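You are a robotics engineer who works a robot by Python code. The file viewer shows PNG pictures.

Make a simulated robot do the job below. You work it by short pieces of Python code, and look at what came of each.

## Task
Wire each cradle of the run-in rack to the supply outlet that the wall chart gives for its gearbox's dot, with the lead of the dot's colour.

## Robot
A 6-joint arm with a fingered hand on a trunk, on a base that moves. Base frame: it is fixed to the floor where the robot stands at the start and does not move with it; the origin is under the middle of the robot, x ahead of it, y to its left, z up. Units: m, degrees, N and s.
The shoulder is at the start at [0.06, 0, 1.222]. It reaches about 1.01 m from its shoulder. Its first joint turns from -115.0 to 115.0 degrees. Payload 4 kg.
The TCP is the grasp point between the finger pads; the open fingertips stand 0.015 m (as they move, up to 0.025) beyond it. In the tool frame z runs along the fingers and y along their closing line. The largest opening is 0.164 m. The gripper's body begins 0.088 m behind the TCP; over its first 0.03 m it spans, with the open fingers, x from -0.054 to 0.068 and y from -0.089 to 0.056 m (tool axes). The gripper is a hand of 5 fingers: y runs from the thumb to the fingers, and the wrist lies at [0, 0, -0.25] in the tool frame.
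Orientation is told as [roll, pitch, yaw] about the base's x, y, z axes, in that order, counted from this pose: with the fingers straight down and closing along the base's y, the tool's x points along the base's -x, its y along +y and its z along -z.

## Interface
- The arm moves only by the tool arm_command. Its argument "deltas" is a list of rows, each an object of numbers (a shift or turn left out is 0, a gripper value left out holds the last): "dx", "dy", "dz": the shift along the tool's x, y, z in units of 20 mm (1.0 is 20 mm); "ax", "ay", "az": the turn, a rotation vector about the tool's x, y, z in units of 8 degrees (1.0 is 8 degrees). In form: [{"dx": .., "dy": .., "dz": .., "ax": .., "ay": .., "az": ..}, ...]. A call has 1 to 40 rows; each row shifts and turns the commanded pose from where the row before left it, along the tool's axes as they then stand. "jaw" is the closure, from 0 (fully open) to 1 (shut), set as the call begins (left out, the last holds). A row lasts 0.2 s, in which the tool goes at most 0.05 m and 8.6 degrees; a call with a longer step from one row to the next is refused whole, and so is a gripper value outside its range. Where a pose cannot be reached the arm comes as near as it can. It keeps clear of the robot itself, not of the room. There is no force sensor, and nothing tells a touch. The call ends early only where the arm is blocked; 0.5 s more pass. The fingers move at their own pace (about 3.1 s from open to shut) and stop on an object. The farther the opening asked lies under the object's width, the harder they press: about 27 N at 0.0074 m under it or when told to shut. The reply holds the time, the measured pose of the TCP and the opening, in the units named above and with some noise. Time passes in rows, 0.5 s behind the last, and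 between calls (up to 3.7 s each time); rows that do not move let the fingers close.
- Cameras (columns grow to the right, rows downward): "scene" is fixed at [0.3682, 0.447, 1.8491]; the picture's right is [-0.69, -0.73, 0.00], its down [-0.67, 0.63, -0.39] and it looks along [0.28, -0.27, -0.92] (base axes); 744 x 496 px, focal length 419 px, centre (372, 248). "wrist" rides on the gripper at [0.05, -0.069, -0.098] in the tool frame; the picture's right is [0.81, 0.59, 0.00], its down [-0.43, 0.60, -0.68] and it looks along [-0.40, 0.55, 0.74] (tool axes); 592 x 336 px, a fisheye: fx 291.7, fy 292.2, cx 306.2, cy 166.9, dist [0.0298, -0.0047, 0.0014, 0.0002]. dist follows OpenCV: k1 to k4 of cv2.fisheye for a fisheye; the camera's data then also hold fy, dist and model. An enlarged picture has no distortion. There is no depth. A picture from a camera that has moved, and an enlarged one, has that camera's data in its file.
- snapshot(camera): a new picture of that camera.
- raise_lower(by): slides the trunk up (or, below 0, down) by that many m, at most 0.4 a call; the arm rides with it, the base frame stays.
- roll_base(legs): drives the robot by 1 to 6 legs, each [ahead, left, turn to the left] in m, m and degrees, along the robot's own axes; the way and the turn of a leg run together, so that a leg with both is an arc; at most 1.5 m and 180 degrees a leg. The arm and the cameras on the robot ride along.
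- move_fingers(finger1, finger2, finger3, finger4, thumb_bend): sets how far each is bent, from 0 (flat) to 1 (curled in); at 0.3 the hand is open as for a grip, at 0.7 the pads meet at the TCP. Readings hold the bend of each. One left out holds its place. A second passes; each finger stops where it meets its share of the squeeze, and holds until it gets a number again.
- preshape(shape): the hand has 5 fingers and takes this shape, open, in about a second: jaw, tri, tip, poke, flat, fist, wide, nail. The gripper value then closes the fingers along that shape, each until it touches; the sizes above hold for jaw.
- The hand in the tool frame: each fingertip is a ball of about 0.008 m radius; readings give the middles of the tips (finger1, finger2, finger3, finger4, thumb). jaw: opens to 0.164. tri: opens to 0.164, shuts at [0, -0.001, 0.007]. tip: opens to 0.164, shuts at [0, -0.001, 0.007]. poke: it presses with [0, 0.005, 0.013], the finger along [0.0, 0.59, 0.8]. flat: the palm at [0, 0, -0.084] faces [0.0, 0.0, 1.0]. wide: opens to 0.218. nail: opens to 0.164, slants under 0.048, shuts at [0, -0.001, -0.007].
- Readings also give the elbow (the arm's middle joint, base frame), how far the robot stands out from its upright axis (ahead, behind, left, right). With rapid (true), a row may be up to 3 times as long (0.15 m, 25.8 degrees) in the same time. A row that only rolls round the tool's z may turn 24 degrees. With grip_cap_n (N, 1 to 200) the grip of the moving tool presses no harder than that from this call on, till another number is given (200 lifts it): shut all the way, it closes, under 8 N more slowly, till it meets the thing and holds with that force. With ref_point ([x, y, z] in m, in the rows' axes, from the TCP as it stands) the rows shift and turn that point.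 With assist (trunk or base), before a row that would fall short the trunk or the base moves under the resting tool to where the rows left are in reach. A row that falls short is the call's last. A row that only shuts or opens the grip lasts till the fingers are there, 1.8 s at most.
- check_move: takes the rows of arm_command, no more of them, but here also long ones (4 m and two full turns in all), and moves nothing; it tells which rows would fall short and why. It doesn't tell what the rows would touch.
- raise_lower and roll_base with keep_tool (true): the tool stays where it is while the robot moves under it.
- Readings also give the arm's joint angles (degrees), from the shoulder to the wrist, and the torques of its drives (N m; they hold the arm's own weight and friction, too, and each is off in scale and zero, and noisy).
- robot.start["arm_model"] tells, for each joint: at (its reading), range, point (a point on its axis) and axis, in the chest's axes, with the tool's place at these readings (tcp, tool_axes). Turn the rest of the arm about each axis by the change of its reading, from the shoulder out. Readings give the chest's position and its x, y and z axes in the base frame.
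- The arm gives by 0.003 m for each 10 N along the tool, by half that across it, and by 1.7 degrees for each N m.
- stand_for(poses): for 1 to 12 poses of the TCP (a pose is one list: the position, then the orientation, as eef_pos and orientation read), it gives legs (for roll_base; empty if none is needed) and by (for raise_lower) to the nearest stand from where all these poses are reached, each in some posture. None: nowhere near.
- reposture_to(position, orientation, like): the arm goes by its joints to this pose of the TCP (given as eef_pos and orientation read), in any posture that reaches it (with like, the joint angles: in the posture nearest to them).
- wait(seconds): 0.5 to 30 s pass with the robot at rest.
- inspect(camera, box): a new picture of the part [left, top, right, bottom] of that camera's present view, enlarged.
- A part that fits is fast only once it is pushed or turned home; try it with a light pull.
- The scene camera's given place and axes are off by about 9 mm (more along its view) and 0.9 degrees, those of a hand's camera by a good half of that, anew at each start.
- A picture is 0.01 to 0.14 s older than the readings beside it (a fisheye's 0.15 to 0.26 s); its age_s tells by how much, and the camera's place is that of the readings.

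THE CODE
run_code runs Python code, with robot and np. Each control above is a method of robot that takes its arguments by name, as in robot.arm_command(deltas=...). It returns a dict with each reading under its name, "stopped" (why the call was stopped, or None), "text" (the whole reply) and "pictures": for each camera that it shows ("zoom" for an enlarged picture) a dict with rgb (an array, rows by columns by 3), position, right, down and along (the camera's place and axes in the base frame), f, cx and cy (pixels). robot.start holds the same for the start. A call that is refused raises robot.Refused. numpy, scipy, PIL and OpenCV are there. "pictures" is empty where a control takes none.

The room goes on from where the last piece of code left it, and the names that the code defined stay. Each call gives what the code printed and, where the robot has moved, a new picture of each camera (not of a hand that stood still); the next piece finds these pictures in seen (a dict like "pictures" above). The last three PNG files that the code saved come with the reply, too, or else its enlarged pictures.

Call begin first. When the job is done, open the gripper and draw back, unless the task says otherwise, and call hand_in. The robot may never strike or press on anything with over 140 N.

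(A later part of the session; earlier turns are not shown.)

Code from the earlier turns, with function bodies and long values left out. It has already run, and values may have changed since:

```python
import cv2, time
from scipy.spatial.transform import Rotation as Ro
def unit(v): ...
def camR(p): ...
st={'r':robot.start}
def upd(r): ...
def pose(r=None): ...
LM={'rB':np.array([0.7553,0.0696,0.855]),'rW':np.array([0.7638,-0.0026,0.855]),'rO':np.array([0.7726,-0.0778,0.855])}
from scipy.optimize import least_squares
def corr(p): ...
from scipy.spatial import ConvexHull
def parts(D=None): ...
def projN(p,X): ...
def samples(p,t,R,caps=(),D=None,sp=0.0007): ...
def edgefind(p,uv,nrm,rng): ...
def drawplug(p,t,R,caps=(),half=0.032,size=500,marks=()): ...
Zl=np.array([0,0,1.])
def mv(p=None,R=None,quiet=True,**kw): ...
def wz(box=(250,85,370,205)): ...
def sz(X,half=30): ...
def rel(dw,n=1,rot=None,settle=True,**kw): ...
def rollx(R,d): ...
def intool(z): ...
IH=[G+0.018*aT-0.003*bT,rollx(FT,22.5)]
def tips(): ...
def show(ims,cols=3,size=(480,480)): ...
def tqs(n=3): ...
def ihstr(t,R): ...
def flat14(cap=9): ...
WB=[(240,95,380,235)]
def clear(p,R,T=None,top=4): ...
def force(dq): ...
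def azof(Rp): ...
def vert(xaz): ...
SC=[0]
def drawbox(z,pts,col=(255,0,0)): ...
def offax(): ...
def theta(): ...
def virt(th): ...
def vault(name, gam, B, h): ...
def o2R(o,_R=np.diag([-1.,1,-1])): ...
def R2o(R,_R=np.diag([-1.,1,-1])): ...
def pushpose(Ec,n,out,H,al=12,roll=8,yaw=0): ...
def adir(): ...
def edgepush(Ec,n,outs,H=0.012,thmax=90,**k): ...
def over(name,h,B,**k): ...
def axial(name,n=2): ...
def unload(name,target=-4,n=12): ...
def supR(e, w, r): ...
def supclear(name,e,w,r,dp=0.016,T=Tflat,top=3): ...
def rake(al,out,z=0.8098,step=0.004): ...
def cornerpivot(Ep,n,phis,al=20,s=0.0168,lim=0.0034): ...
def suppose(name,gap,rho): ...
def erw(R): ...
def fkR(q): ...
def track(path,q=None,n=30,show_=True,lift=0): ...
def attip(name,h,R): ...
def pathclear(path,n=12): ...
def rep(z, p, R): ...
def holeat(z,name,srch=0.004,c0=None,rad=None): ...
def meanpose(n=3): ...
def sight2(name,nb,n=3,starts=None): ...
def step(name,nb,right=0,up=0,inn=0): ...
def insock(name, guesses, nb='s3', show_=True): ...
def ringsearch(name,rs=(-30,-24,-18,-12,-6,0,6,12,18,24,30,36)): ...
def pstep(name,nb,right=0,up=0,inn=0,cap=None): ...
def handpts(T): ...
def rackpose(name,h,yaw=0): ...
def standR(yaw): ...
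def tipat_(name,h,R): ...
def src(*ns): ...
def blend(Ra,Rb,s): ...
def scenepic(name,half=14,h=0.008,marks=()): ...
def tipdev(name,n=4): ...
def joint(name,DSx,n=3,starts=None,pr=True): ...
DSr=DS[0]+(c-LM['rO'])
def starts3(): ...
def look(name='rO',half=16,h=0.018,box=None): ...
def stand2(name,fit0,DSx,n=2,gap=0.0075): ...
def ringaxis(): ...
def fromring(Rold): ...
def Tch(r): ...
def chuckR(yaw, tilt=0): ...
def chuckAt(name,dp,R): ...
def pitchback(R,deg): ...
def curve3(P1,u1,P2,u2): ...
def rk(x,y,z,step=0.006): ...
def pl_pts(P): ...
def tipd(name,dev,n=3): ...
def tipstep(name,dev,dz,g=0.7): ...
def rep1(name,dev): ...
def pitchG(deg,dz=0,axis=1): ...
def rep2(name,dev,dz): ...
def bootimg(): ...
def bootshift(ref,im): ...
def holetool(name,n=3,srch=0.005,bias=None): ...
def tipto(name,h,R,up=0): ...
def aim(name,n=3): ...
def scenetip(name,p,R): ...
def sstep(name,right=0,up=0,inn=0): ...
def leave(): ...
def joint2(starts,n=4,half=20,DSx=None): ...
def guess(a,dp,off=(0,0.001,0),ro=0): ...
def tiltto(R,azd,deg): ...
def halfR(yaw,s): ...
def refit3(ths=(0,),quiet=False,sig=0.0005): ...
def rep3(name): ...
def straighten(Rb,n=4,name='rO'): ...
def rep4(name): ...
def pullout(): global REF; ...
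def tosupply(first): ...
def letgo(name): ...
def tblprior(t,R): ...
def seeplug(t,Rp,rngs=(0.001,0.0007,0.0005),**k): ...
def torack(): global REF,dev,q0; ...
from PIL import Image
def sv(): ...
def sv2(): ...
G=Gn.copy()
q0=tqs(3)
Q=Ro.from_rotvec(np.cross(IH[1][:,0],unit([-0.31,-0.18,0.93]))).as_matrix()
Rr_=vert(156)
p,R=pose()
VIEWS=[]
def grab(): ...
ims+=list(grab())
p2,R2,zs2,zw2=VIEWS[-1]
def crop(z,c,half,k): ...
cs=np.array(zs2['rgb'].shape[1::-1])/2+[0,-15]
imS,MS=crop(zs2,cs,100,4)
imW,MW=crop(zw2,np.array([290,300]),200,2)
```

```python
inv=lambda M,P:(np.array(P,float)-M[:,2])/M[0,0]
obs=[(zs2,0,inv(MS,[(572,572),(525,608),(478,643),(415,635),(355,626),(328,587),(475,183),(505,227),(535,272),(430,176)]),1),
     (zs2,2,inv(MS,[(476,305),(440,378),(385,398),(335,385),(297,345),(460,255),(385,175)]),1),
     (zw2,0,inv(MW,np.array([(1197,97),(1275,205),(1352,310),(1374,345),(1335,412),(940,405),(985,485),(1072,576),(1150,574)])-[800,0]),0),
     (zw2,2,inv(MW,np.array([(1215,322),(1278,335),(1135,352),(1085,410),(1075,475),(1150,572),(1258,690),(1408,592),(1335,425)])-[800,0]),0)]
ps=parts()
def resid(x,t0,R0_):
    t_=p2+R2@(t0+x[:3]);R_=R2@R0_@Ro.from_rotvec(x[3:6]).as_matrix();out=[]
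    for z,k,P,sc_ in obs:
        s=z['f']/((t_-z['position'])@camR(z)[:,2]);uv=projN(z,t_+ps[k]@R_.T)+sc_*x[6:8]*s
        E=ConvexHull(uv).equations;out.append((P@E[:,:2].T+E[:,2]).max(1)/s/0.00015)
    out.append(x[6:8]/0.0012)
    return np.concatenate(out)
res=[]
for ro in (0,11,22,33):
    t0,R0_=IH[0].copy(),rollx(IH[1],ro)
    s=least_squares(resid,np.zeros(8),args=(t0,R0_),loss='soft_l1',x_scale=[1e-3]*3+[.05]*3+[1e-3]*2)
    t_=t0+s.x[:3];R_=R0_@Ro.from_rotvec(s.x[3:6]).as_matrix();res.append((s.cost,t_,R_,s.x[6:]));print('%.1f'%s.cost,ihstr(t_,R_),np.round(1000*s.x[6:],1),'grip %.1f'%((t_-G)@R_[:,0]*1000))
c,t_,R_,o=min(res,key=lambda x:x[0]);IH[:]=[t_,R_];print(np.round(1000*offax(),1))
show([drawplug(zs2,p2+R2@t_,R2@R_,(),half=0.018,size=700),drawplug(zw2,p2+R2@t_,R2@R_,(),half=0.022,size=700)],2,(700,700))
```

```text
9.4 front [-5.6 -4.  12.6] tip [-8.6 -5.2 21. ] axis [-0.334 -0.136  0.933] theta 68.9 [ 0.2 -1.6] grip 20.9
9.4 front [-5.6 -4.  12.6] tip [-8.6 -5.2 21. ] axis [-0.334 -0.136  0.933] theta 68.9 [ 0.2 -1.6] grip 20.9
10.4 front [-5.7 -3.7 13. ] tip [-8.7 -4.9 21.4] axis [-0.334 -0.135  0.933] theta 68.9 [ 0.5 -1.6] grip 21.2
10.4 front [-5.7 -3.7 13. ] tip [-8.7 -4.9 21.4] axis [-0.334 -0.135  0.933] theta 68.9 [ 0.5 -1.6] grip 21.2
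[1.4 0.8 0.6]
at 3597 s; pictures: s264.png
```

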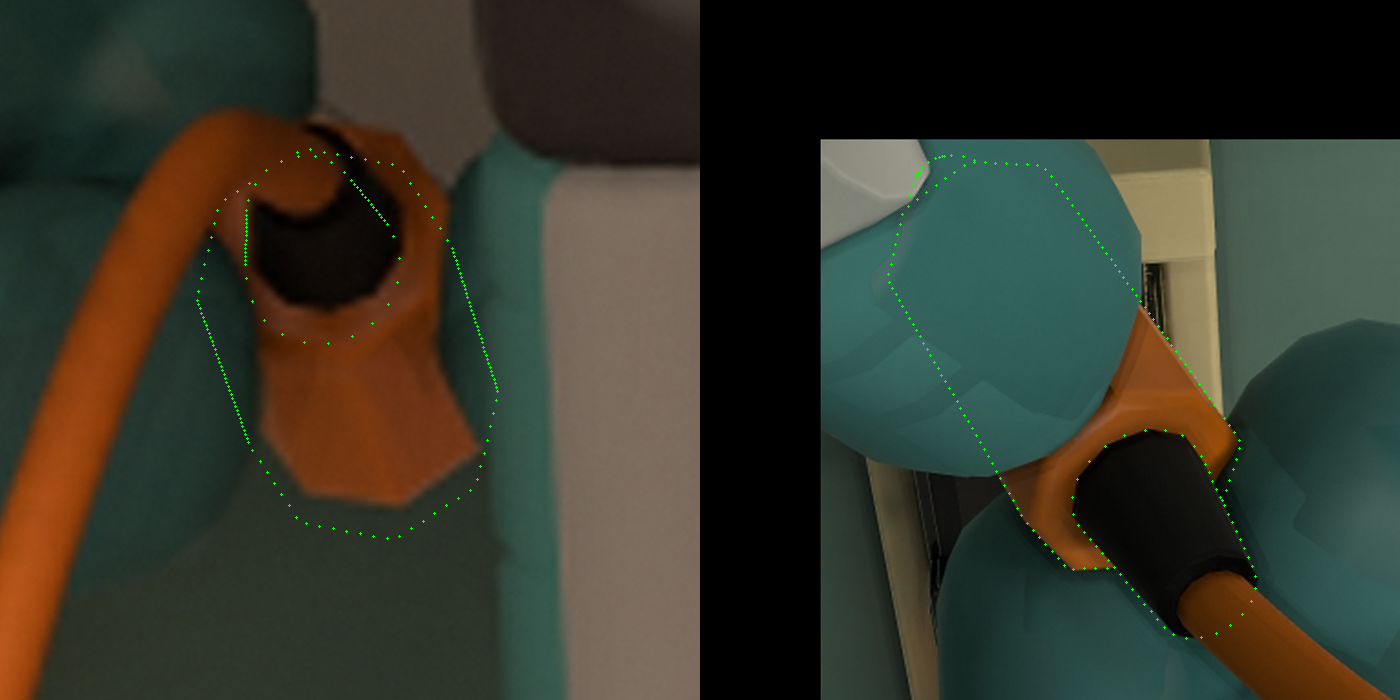

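```python
def refit4(ths=((0,0),),quiet=False,sig=0.0006):
    z=intool(wz((275,130,355,210)));rgb=cv2.GaussianBlur(z['rgb'].astype(np.float32),(0,0),1.2);H,W=rgb.shape[:2]
    t0,R0_=IH[0].copy(),IH[1].copy();a0=R0_[:,0];d0=(t0-G)@a0;piv=t0-d0*a0;ray_=unit(piv-z['position']);ps=parts();best=None
    at=lambda u:rgb[np.clip(u[:,1].astype(int),0,H-1),np.clip(u[:,0].astype(int),0,W-1)]
    org=lambda c:(c[:,0]>1.35*c[:,1])&(c[:,0]>2*c[:,2])&(c[:,0]>45)
    blk=lambda c:(c.max(1)<48)&(c[:,1]<1.35*c[:,0]+3)
    for th in ths:
        Q=Ro.from_rotvec(np.radians([th[0],th[1],0])).as_matrix();t_,R_=piv+Q@(t0-piv),Q@R0_
        for rg in (14,9,6,4,3):
            sm=samples(z,t_,R_,(),sp=0.0004);X=np.array([o[5] for o in sm]);nr=np.array([o[4] for o in sm]);k=np.array([o[0] for o in sm]);uv=projN(z,t_+X@R_.T)
            s_,g_=edgefind(z,uv,nr,rg);tg=uv+s_[:,None]*nr;ci,co=at(tg-4*nr),at(tg+4*nr)
            ok=np.where(k==0,org(ci)&~org(co),(k==2)&blk(ci)&~blk(co))&(g_>3)
            sc=z['f']/((piv-z['position'])@camR(z)[:,2]);X,tg,nr=X[ok],tg[ok],nr[ok]
            def res(x):
                R2_=Ro.from_rotvec(x[3:]).as_matrix()@R_;t2=t_+x[:3];dv=t2-d0*R2_[:,0]-piv
                return np.r_[((projN(z,t2+X@R2_.T)-tg)*nr).sum(1)/sc/0.00012,(dv@ray_)/sig*3,dv/0.003,x[3:]/0.2]
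            s=least_squares(res,np.zeros(6),loss='cauchy',x_scale=[1e-3]*3+[.05]*3);t_=t_+s.x[:3];R_=Ro.from_rotvec(s.x[3:]).as_matrix()@R_
        n=(abs(s.fun[:len(X)])<1.2).sum()
        if best is None or n>best[0]: best=(n,t_,R_)
    IH[:]=best[1:];SC[0]=best[0]/15
    if not quiet: print('ih',np.round(1000*IH[0],1),np.round(IH[1][:,0],3),'tip',np.round(1000*(IH[0]+0.009*IH[1][:,0]),1),'grip %.1f'%((IH[0]-G)@IH[1][:,0]*1000),'off',np.round(1000*offax(),1),'n',best[0])
    return drawplug(z,*IH,(),half=0.024)
IH0=[IH[0].copy(),IH[1].copy()]
ims=[refit4()];IHw=[IH[0].copy(),IH[1].copy()]
Rr_=vert(181)
mv(*tipat_('rO',0.06,Rr_),step=0.005,ang=3);mv(*tipat_('rO',0.026,Rr_),step=0.005,ang=3);upd(robot.wait(seconds=1))
ims.append(refit4());ds=[];dv=[]
for i in range(2):
    h,X,s,im2,p,R=holetool('rO',n=4);tipT=IH[0]+0.009*IH[1][:,0];ds.append(R@(h-tipT));dv.append(R@(h-X));print('hole from tip',np.round(1000*ds[-1],1),'%.2f'%s,'dev',np.round(1000*dv[-1],1),clear(p,R,top=2))
show(ims+[im2],3,(600,600))
```

```text
ih [-6.5 -3.4 13.8] [-0.342 -0.151  0.927] tip [-9.6 -4.7 22.2] grip 22.2 off [1.1 2.  0.7] n 152
ih [-6.1 -3.2 14. ] [-0.324 -0.147  0.934] tip [-9.  -4.6 22.4] grip 22.2 off [1.1 2.  0.7] n 143
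hole from tip [  0.6   0.2 -27.2] 0.70 dev [-1.3  1.3  0. ] [('f4-cradlerO', 14.6), ('f3-blockrO', 37.2)]
hole from tip [  0.6   0.2 -27.2] 0.70 dev [-1.3  1.4  0. ] [('f4-cradlerO', 14.5), ('f3-blockrO', 37.2)]
at 3608 s; pictures: scene, wrist, s265.png
```

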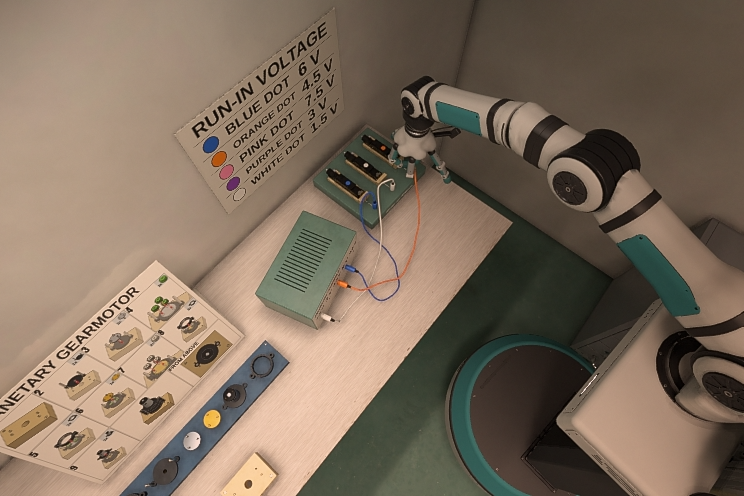

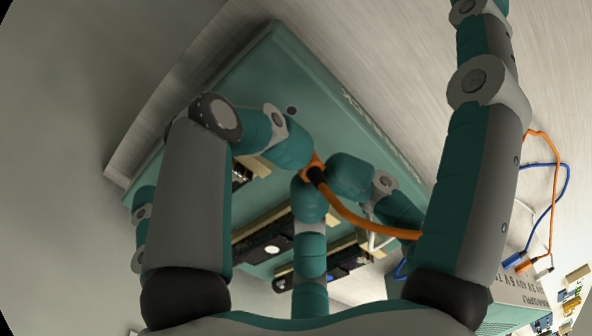

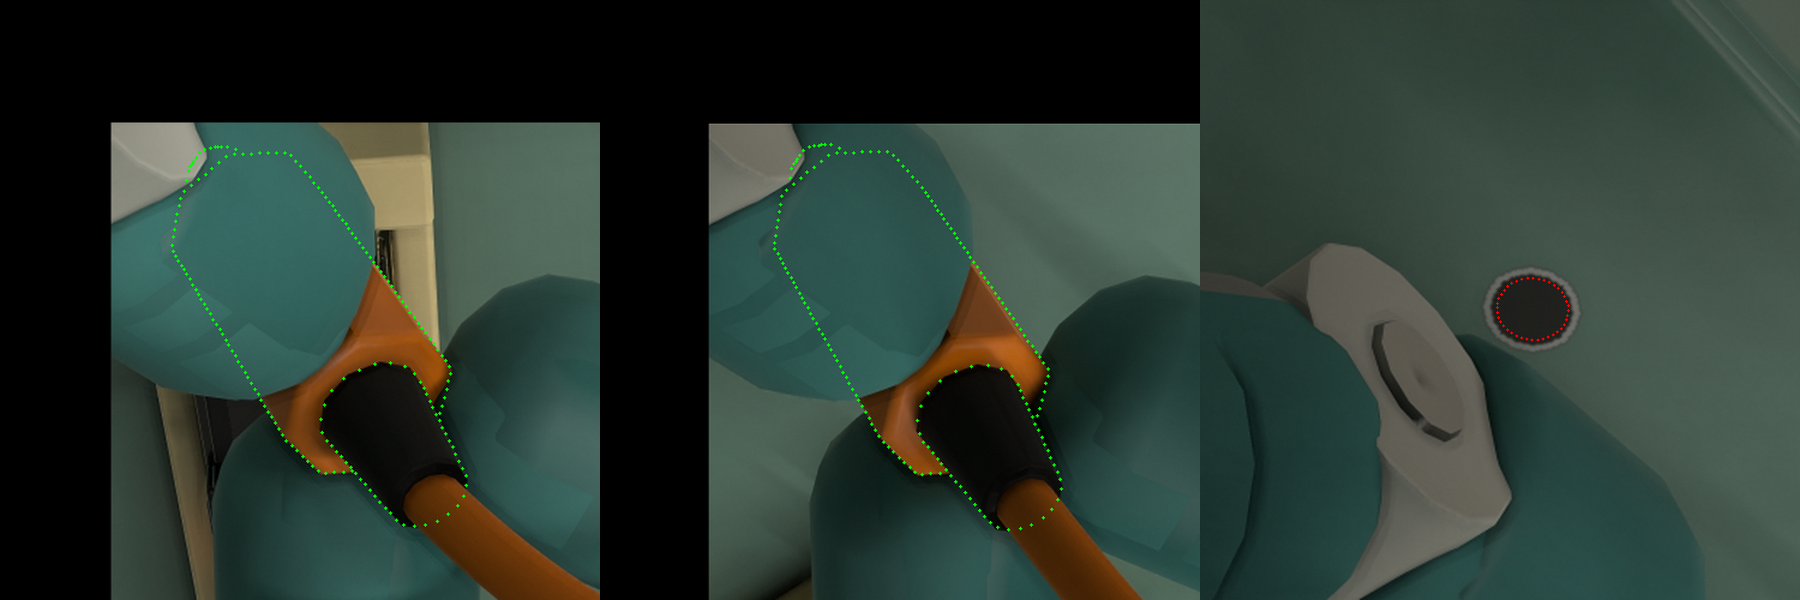

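```python
dev=np.mean(dv,0)*[1,1,0]
def rep5(q=False):
    im=refit4(quiet=True);d=tipd('rO',dev);f=force(tqs(2)-q0)
    print('tip',np.round(1000*d,1),'F',np.round(f,1),'ih',np.round(1000*IH[0],1),np.round(IH[1][:,0],2),'n %.0f'%(SC[0]*15),'op',st['r']['opening'],clear(*pose(),top=2));return d,f,im
p,R=pose();print(clear(p+np.mean(ds,0)-[0,0,0.002],R,top=3))
tg=np.array([0.0008,-0.0002])
rel(np.mean(ds,0)+[tg[0],tg[1],0.014],4)
h,X,s,im2,p,R=holetool('rO',n=4);print('dev',np.round(1000*R@(h-X),1),'%.2f'%s)
d=tipd('rO',dev);rel(np.r_[tg-d[:2],0.005-d[2]],3);q0=tqs(3);ims=[im2]
d,f,im=rep5()
for i in range(7):
    e=np.clip(tg-d[:2],-0.001,0.001)*0.6 if d[2]>0.002 else np.zeros(2)
    rel([e[0],e[1],-0.0014]);d,f,im=rep5()
    if f[2]>2.0: break
show(ims+[im,sz(LM['rO']+[0,0,0.01],20)['rgb']],3,(600,600))
```

```text
[('f4-cradlerO', 4.5), ('f4-rack', 10.5), ('f3-blockrO', 16.2)]
dev [1.6 2.8 0. ] 0.03
tip [-0.8  0.7  3. ] F [ 0.   0.3 -0.3] ih [-6.  -3.2 14. ] [-0.32 -0.15  0.94] n 152 op 0.01 [('f4-cradlerO', 4.7), ('f4-rack', 15.7)]
tip [1.3 0.1 1.2] F [0.1 0.3 0.4] ih [-6.1 -2.6 14. ] [-0.33 -0.12  0.94] n 152 op 0.01 [('f4-cradlerO', 5.8), ('f4-rack', 14.1)]
tip [ 1.1 -0.6  0.7] F [-0.6  0.3  1.9] ih [-6.  -2.7 13.8] [-0.32 -0.13  0.94] n 156 op 0.0101 [('f4-cradlerO', 6.5), ('f4-rack', 13.2)]
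tip [ 0.9 -0.9 -0. ] F [-0.4  0.3  2.4] ih [-6.2 -1.9 13.3] [-0.33 -0.11  0.94] n 155 op 0.0109 [('f4-cradlerO', 4.8), ('f4-rack', 9.1)]
at 3630 s; pictures: scene, wrist, s266.png
```

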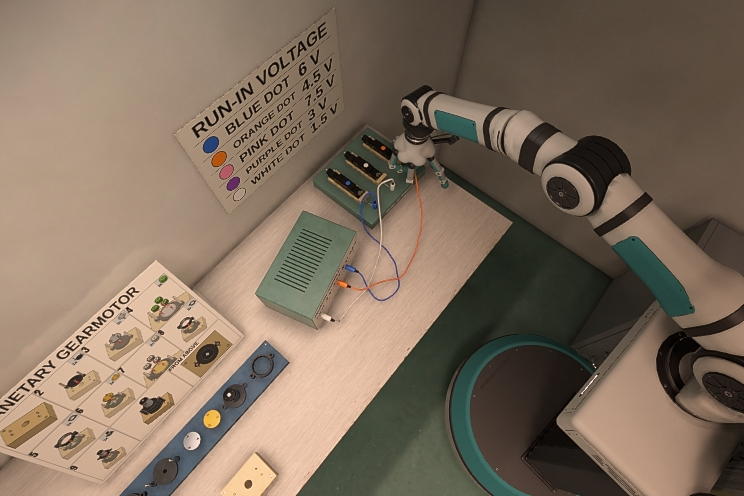

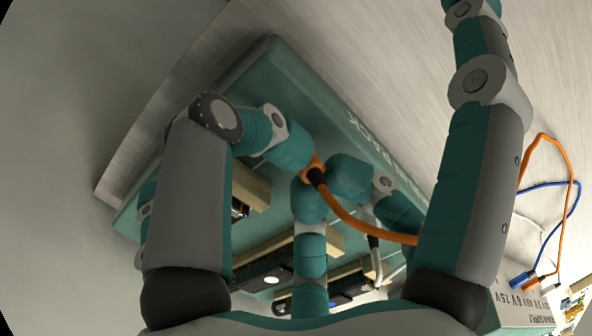

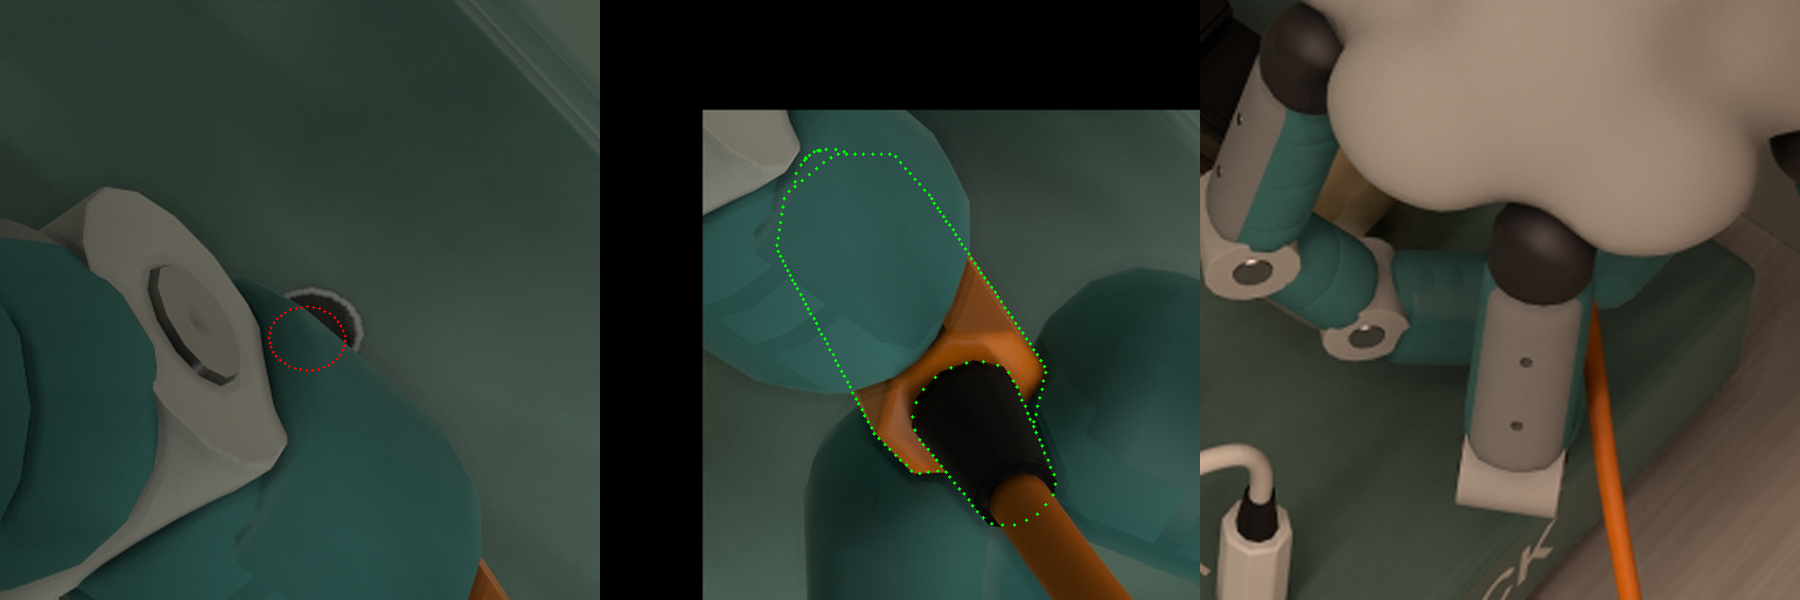

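```python
ims=[]
for i in range(3):
    p,R=pose();aw=(R@IH[1][:,0])*[1,1,0]
    rel(0.007*aw,2)
    refit4(ths=((0,0),(-1,4)),quiet=True);d,f,im=rep5();ims.append(im)
    if np.linalg.norm(f)>6 or np.linalg.norm(d[:2])>0.0035: break
show(ims,3,(600,600))
```

```text
tip [ 0.2 -0.3 -0.2] F [-0.9  0.2  1.9] ih [-4.9 -2.  13.5] [-0.27 -0.1   0.96] n 159 op 0.0109 [('f4-cradlerO', 4.5), ('f4-rack', 9.3)]
tip [-0.4 -1.2  0.5] F [-0.7  0.2  1.3] ih [-2.9 -1.9 13.1] [-0.2  -0.09  0.98] n 168 op 0.0108 [('f4-cradlerO', 5.7), ('f4-rack', 9.7)]
tip [ 0.7 -0.6  0.5] F [-0.5  0.6  1.3] ih [-2.2 -1.  13.1] [-0.16 -0.05  0.99] n 187 op 0.0098 [('f4-cradlerO', 9.5), ('f3-blockrO', 11.5)]
at 3641 s; pictures: scene, wrist, s267.png
```

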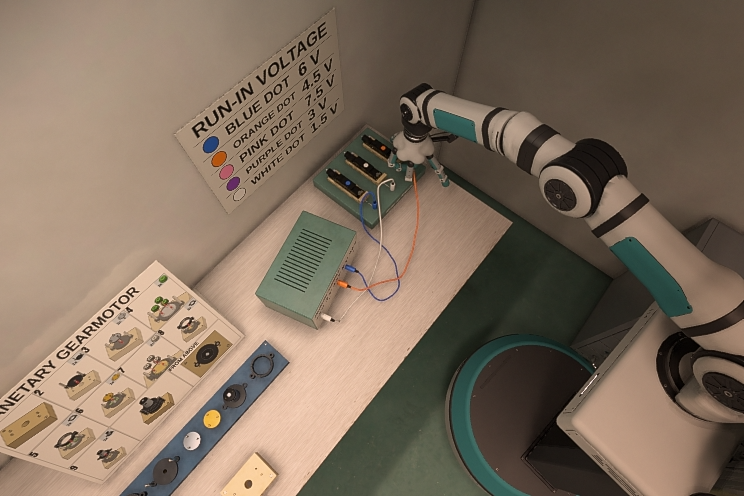

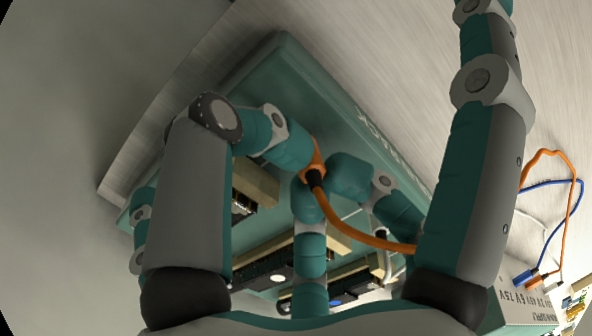

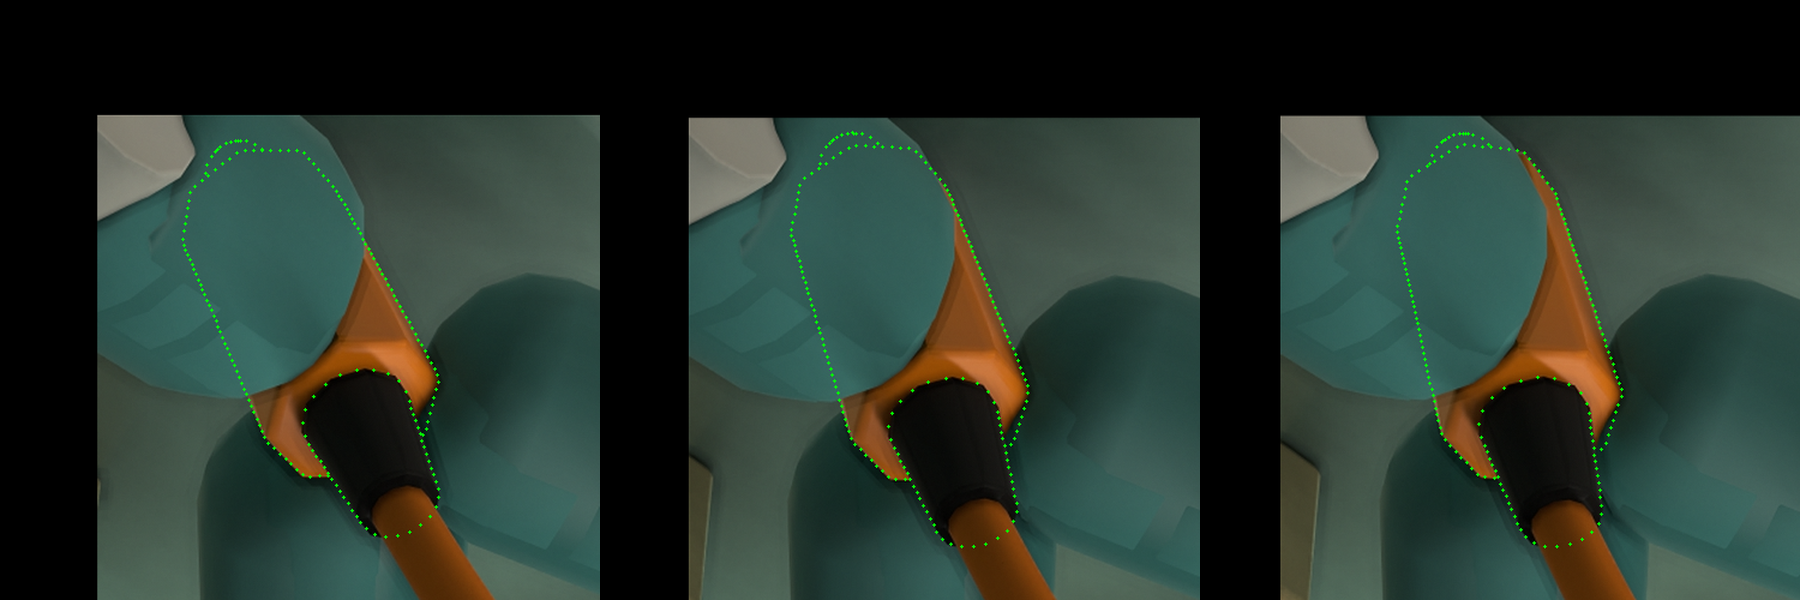

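```python
ims=[]
for i in range(3):
    p,R=pose();aw=(R@IH[1][:,0])*[1,1,0]
    if np.linalg.norm(aw)<0.03: break
    rel(0.013*aw+[0,0,-0.0004 if f[2]<2 else 0],2)
    refit4(ths=((0,0),(-1,4)),quiet=True);d,f,im=rep5();ims.append(im)
    if np.linalg.norm(f)>6 or np.linalg.norm(d[:2])>0.0035: break
print(np.round(pose()[1]@IH[1][:,0],3));tips()
show(ims,3,(600,600))
```

```text
tip [ 0.1 -0.2  0.4] F [-0.7  0.2  1.7] ih [-0.4 -0.5 13.1] [-0.08 -0.03  1.  ] n 196 op 0.0102 [('f4-cradlerO', 7.7), ('f4-rack', 9.1)]
tip [ 0.3 -0.2  1.1] F [-0.9  0.3  2.8] ih [ 0.1 -0.3 12.9] [-0.06 -0.03  1.  ] n 199 op 0.0103 [('f4-cradlerO', 8.1), ('f4-rack', 9.6)]
tip [1.1 0.2 0.7] F [-0.9  0.4  3. ] ih [ 1.   0.  12.7] [-0.02 -0.02  1.  ] n 202 op 0.0106 [('f3-blockrO', 8.0), ('f4-cradlerO', 8.3)]
[ 0.02  -0.017 -1.   ]
bend [0.23, 0.73, 0.74, 0.23, 0.62] [[95.3, -31.5, 2.0], [8.2, 10.2, -7.3], [-6.6, 10.0, -8.2], [-93.9, -30.8, 3.3], [0.2, -12.4, -7.4]]
at 3652 s; pictures: scene, wrist, s268.png
```

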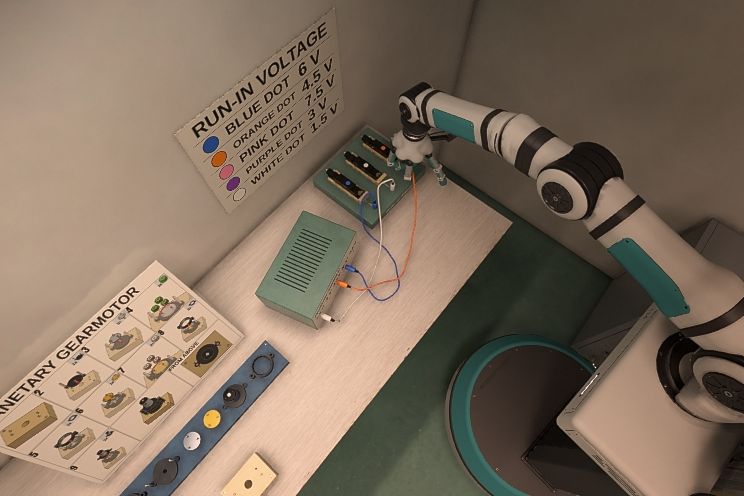

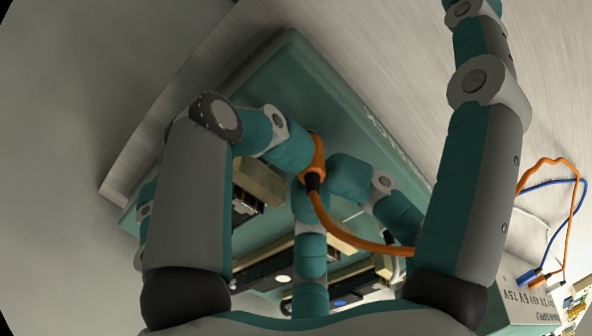

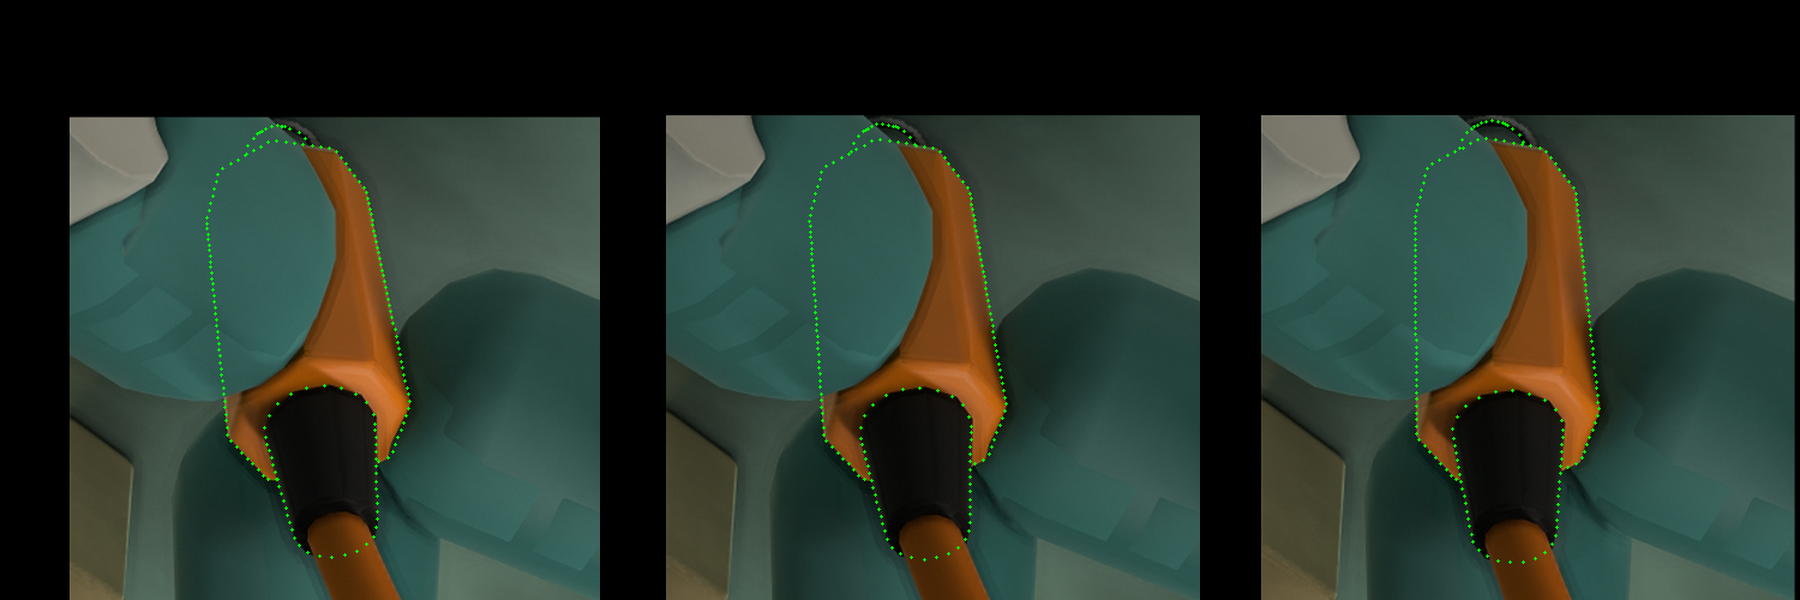

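```python
ims=[]
for cap in (12,20,27):
    upd(robot.arm_command(deltas=[{}]*5,jaw=1.0,grip_cap_n=cap));d,f,im=rep5();ims.append(im)
    if np.linalg.norm(IH[1][:2,0])>0.12 or np.linalg.norm(f)>7: print('check');break
tips()
show(ims,3,(600,600))
```

```text
tip [1.1 0.2 0.7] F [-0.7  0.3  2.5] ih [ 1.   0.  12.7] [-0.02 -0.01  1.  ] n 177 op 0.0092 [('f4-cradlerO', 6.8), ('f4-rack', 7.3)]
tip [1.1 0.3 0.8] F [-0.6  0.2  3.1] ih [ 1.   0.2 12.6] [-0.02 -0.01  1.  ] n 178 op 0.0089 [('f4-cradlerO', 6.8), ('f4-rack', 7.8)]
tip [1.  0.2 0.7] F [-0.6  0.2  2.7] ih [ 1.1  0.1 12.6] [-0.02 -0.01  1.  ] n 176 op 0.0089 [('f4-cradlerO', 6.8), ('f4-rack', 7.8)]
bend [0.27, 0.74, 0.74, 0.27, 0.62] [[89.2, -28.9, 5.3], [7.5, 10.2, -7.5], [-6.6, 10.0, -8.2], [-89.8, -29.2, 4.7], [0.0, -10.7, -8.2]]
at 3663 s; pictures: scene, wrist, s269.png
```

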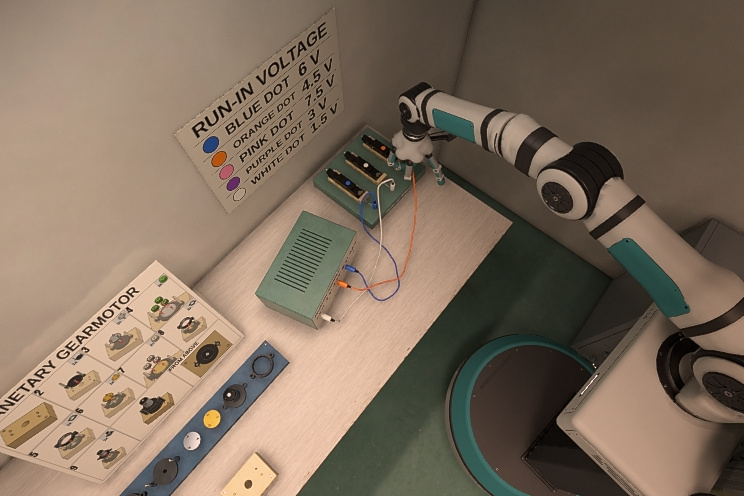

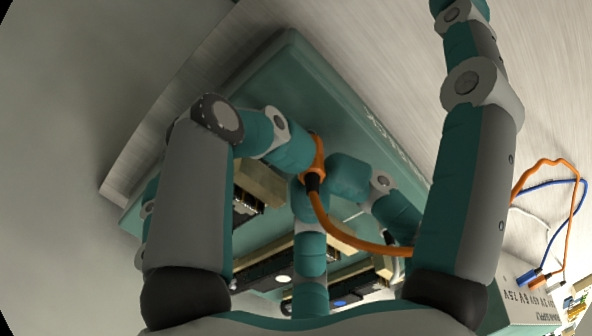

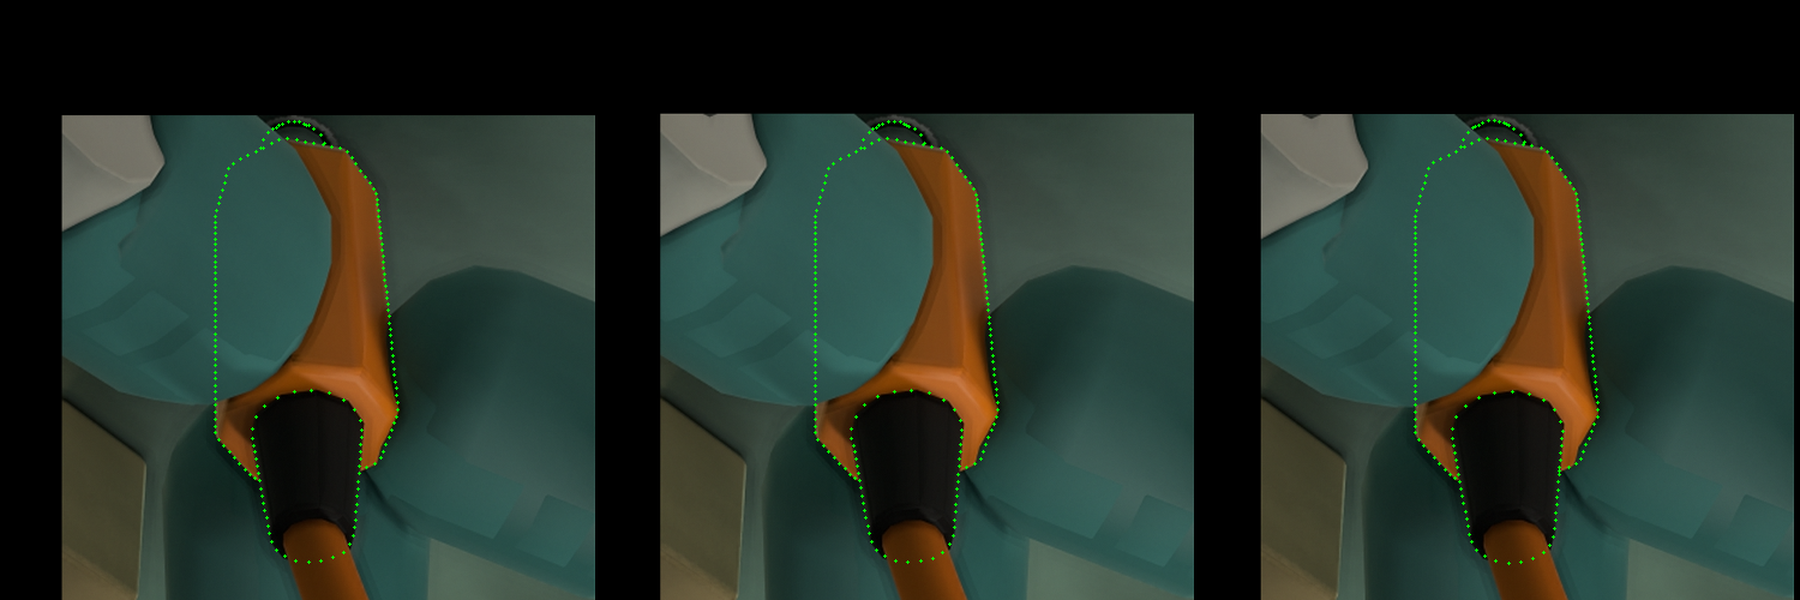

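```python
flat14(cap=27);tips();d,f,im=rep5();ims=[im]
for i in range(5):
    e=np.clip(f[:2]*0.0003,-0.0005,0.0005)
    rel([e[0],e[1],-0.0018]);d,f,im=rep5();ims.append(im)
    if f[2]>14 or np.linalg.norm(IH[1][:2,0])>0.14 or IH[0][2]<0.0095: break
show(ims,3,(500,500))
```

```text
bend [0.08, 0.74, 0.74, 0.07, 0.62] [[110.1, -35.5, -9.5], [7.5, 10.2, -7.5], [-6.6, 10.0, -8.2], [-111.0, -35.9, -10.0], [0.0, -10.7, -8.2]]
tip [1.  0.2 0.7] F [-0.8  0.1  2.8] ih [ 1.1  0.1 12.6] [-0.01 -0.01  1.  ] n 176 op 0.0994 [('f3-blockrO', 7.9), ('f3-cradlerO', 15.4)]
tip [ 0.1 -0.7 -1.5] F [-0.9 -0.3  4. ] ih [ 1.1  0.1 12.6] [-0.01 -0.02  1.  ] n 175 op 0.0994 [('f3-blockrO', 6.7), ('f3-cradlerO', 15.7)]
tip [ 0.1 -0.5 -2. ] F [-0.1  0.5  5.8] ih [ 1.   0.2 12.6] [-0.02 -0.01  1.  ] n 174 op 0.0994 [('f3-blockrO', 6.5), ('f3-cradlerO', 15.8)]
tip [ 0.4 -0.6 -3.3] F [-0.8  0.8  7.7] ih [ 1.1  0.2 12.6] [-0.01 -0.01  1.  ] n 171 op 0.0994 [('f3-blockrO', 5.3), ('f3-cradlerO', 15.1)]
tip [ 0.4 -0.6 -3.7] F [-0.8 -1.3  9.3] ih [ 1.1  0.  12.5] [-0.01 -0.02  1.  ] n 175 op 0.0994 [('f3-blockrO', 5.1), ('f3-cradlerO', 15.1)]
tip [ 0.5 -0.5 -5. ] F [-0.6  0.4  7.9] ih [ 1.1  0.2 12.5] [-0.01 -0.01  1.  ] n 183 op 0.0994 [('f3-blockrO', 4.1), ('f2-rack', 13.9)]
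at 3684 s; pictures: scene, wrist, s270.png
```

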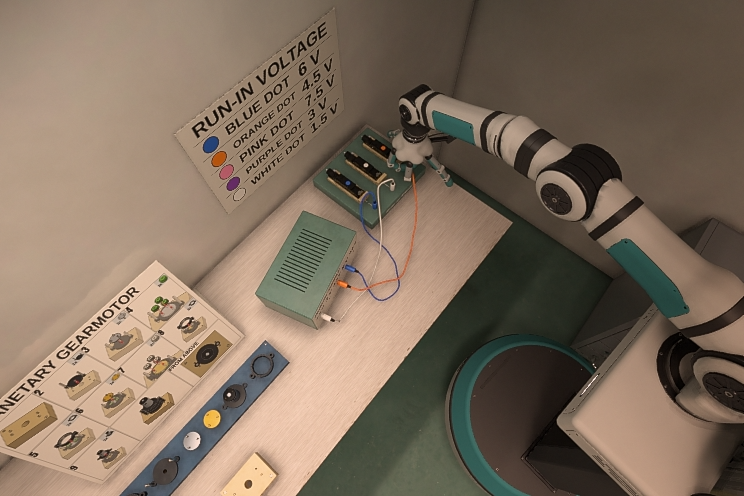

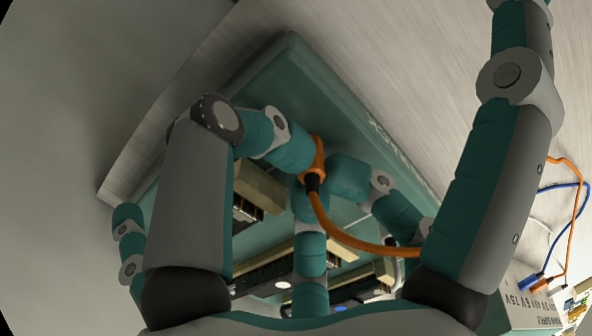

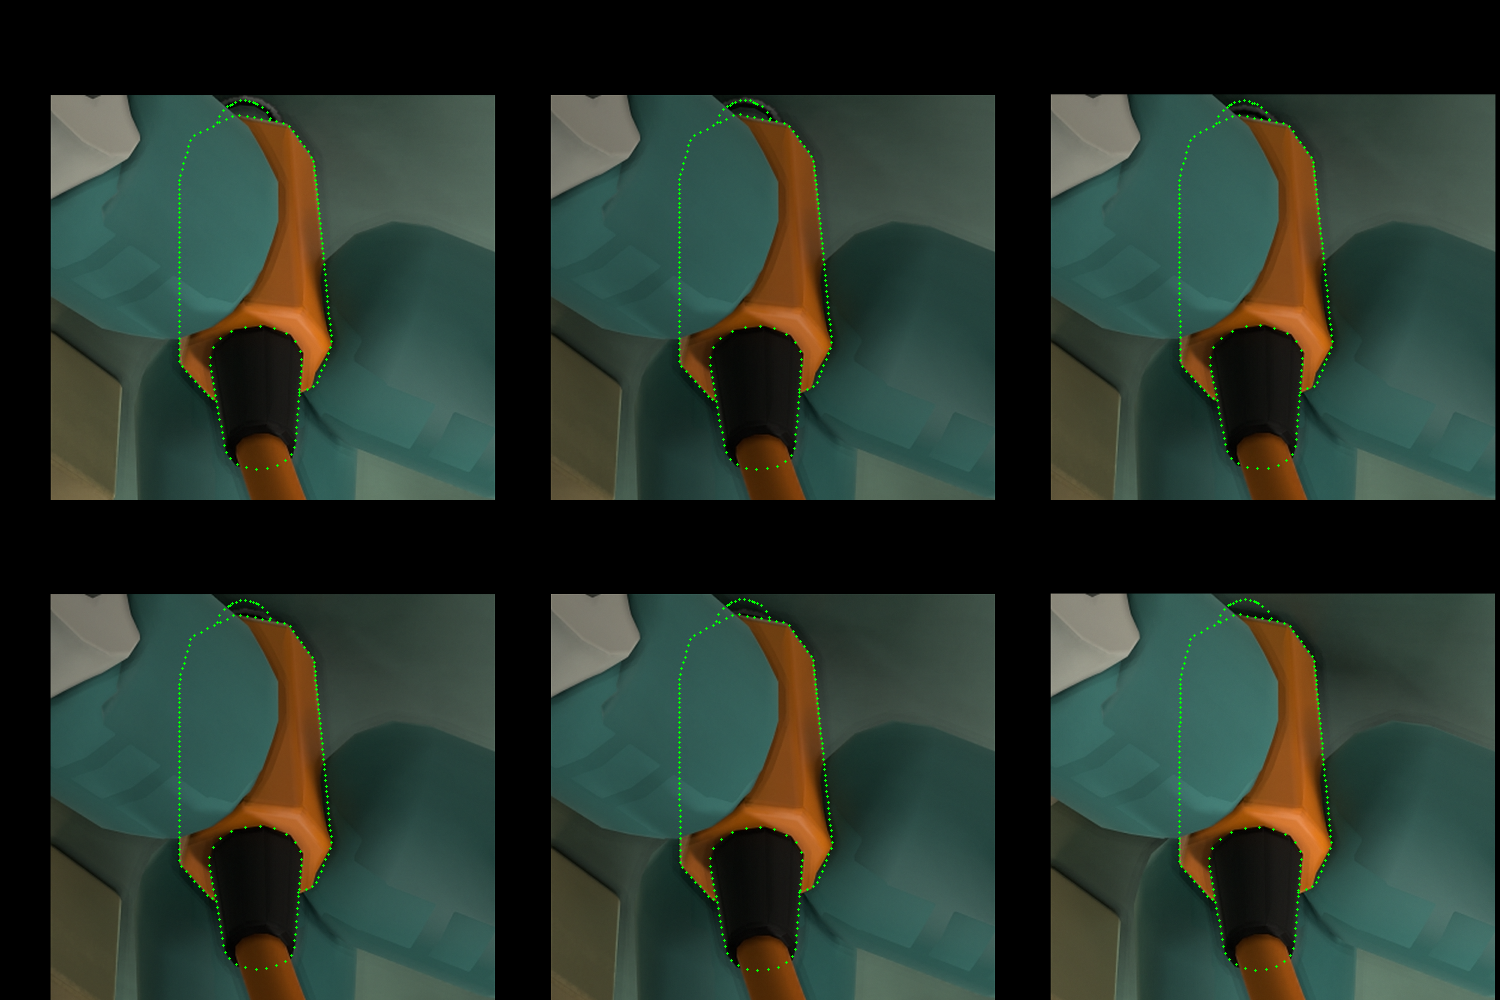

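```python
ims=[]
for i in range(7):
    e=np.clip(f[:2]*0.0002,-0.0004,0.0004)
    rel([e[0],e[1],-0.0016]);d,f,im=rep5();ims.append(im)
    if f[2]>16 or np.linalg.norm(IH[1][:2,0])>0.14 or IH[0][2]<0.0095: break
show(ims[-3:],3,(500,500))
```

```text
tip [-0.4  0.4 -6. ] F [ 0.7 -0.2  8. ] ih [ 0.9  0.2 12.5] [-0.02 -0.01  1.  ] n 182 op 0.0994 [('f3-blockrO', 5.1), ('f2-rack', 13.0)]
tip [ 0.1 -0.7 -8.3] F [-0.5  0.9 10. ] ih [ 0.9  0.5 12.4] [-0.01 -0.    1.  ] n 178 op 0.0994 [('f3-blockrO', 3.2), ('f2-rack', 10.7)]
tip [ 0.  -0.6 -8.4] F [-1.8  0.9 13. ] ih [ 1.1  0.7 12.4] [-0.    0.01  1.  ] n 185 op 0.0994 [('f3-blockrO', 2.9), ('f2-rack', 10.5)]
tip [ 0.  -0.5 -8.5] F [-1.  -0.1 15. ] ih [ 1.1  0.7 12.4] [0.   0.01 1.  ] n 188 op 0.0994 [('f3-blockrO', 2.9), ('f2-rack', 10.4)]
tip [ 0.8 -0.4 -7.9] F [-2.1 -0.  18. ] ih [ 1.1  0.8 12.2] [0.   0.01 1.  ] n 187 op 0.0994 [('f3-blockrO', 2.4), ('f2-rack', 10.8)]
at 3701 s; pictures: scene, wrist, s271.png
```

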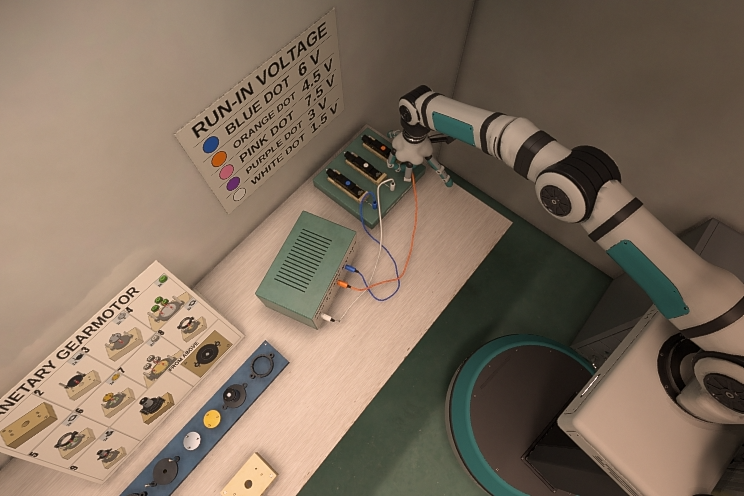

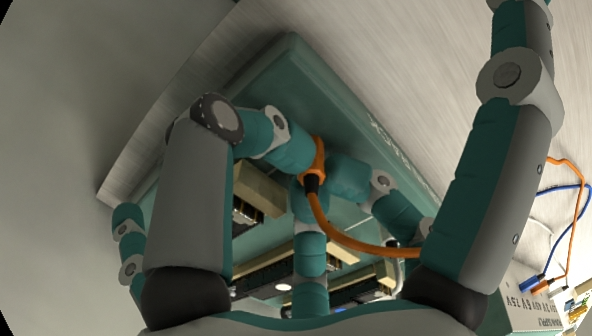

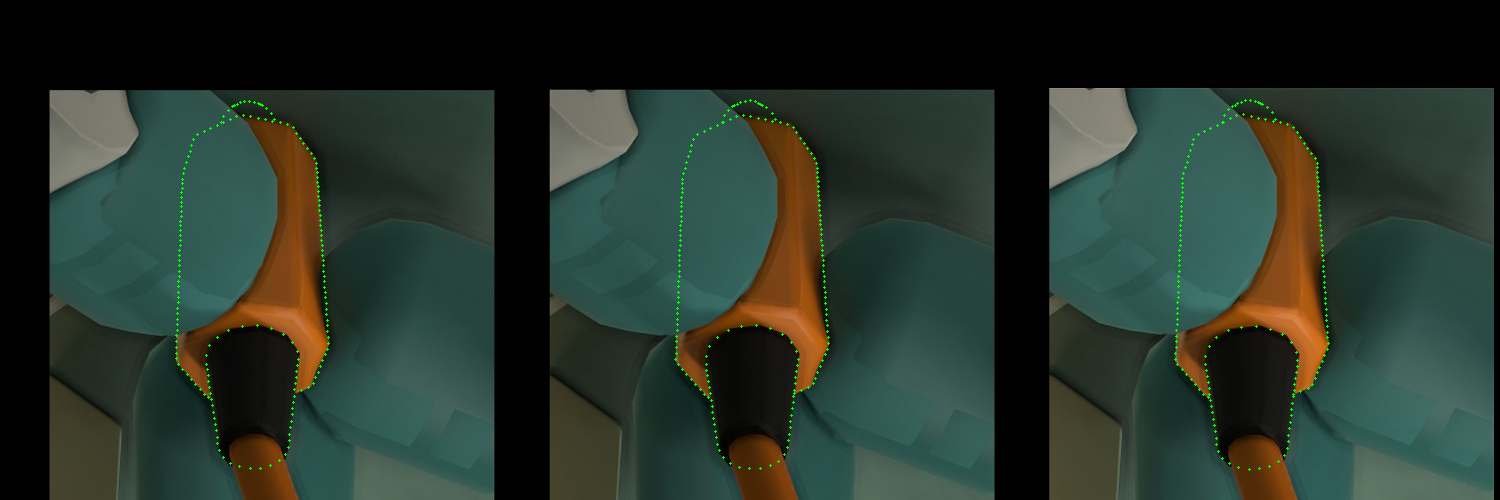

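```python
f=unload('rO',target=-3.5);d,f,im=rep5();ims=[im]
rel([0,0,-0.0012])
upd(robot.arm_command(deltas=[{}]*5,jaw=0.87,grip_cap_n=200));tips();print(np.round(force(tqs(2)-q0),1),clear(*pose(),top=3))
ims.append(wz(WB[0])['rgb'])
rel([0,0,0.012],3);print(np.round(force(tqs(2)-q0),1),clear(*pose(),top=3))
upd(robot.arm_command(deltas=[{}]*4,jaw=0.78));ims.append(wz((200,60,440,300))['rgb'])
show(ims,3,(600,600))
```

```text
pos 13.3 F n 18.1 e1 -0.1 e2 2.2 0.0994
   pos 13.5 F n 10.5 e1 -0.7 e2 -1.9 0.0994
   pos 13.8 F n 3.3 e1 0.9 e2 -3.0 0.0994
   pos 14.6 F n 0.8 e1 1.0 e2 -3.8 0.0994
   pos 14.2 F n -4.8 e1 0.5 e2 -0.9 0.0994
tip [ 1.3  0.3 -7.7] F [ 0.8 -0.4 -4.6] ih [ 0.5  0.1 12.8] [-0.03  0.    1.  ] n 174 op 0.0994 [('f3-blockrO', 3.3), ('f2-rack', 11.7)]
bend [0.0, 0.71, 0.71, 0.0, 0.59] [[112.9, -37.0, -11.3], [11.8, 15.6, -6.4], [-11.7, 14.9, -7.0], [-113.0, -36.9, -10.3], [-0.9, -18.7, -7.9]]
[ 0.1  0.4 -0.3] [('f3-blockrO', 3.5), ('f2-rack', 11.1), ('f3-rack', 11.7)]
[ 0.1  0.2 -0.3] [('f3-blockrO', 9.9), ('f3-cradlerO', 14.1), ('f4-cradlerO', 19.6)]
at 3720 s; pictures: scene, wrist, s272.png
```

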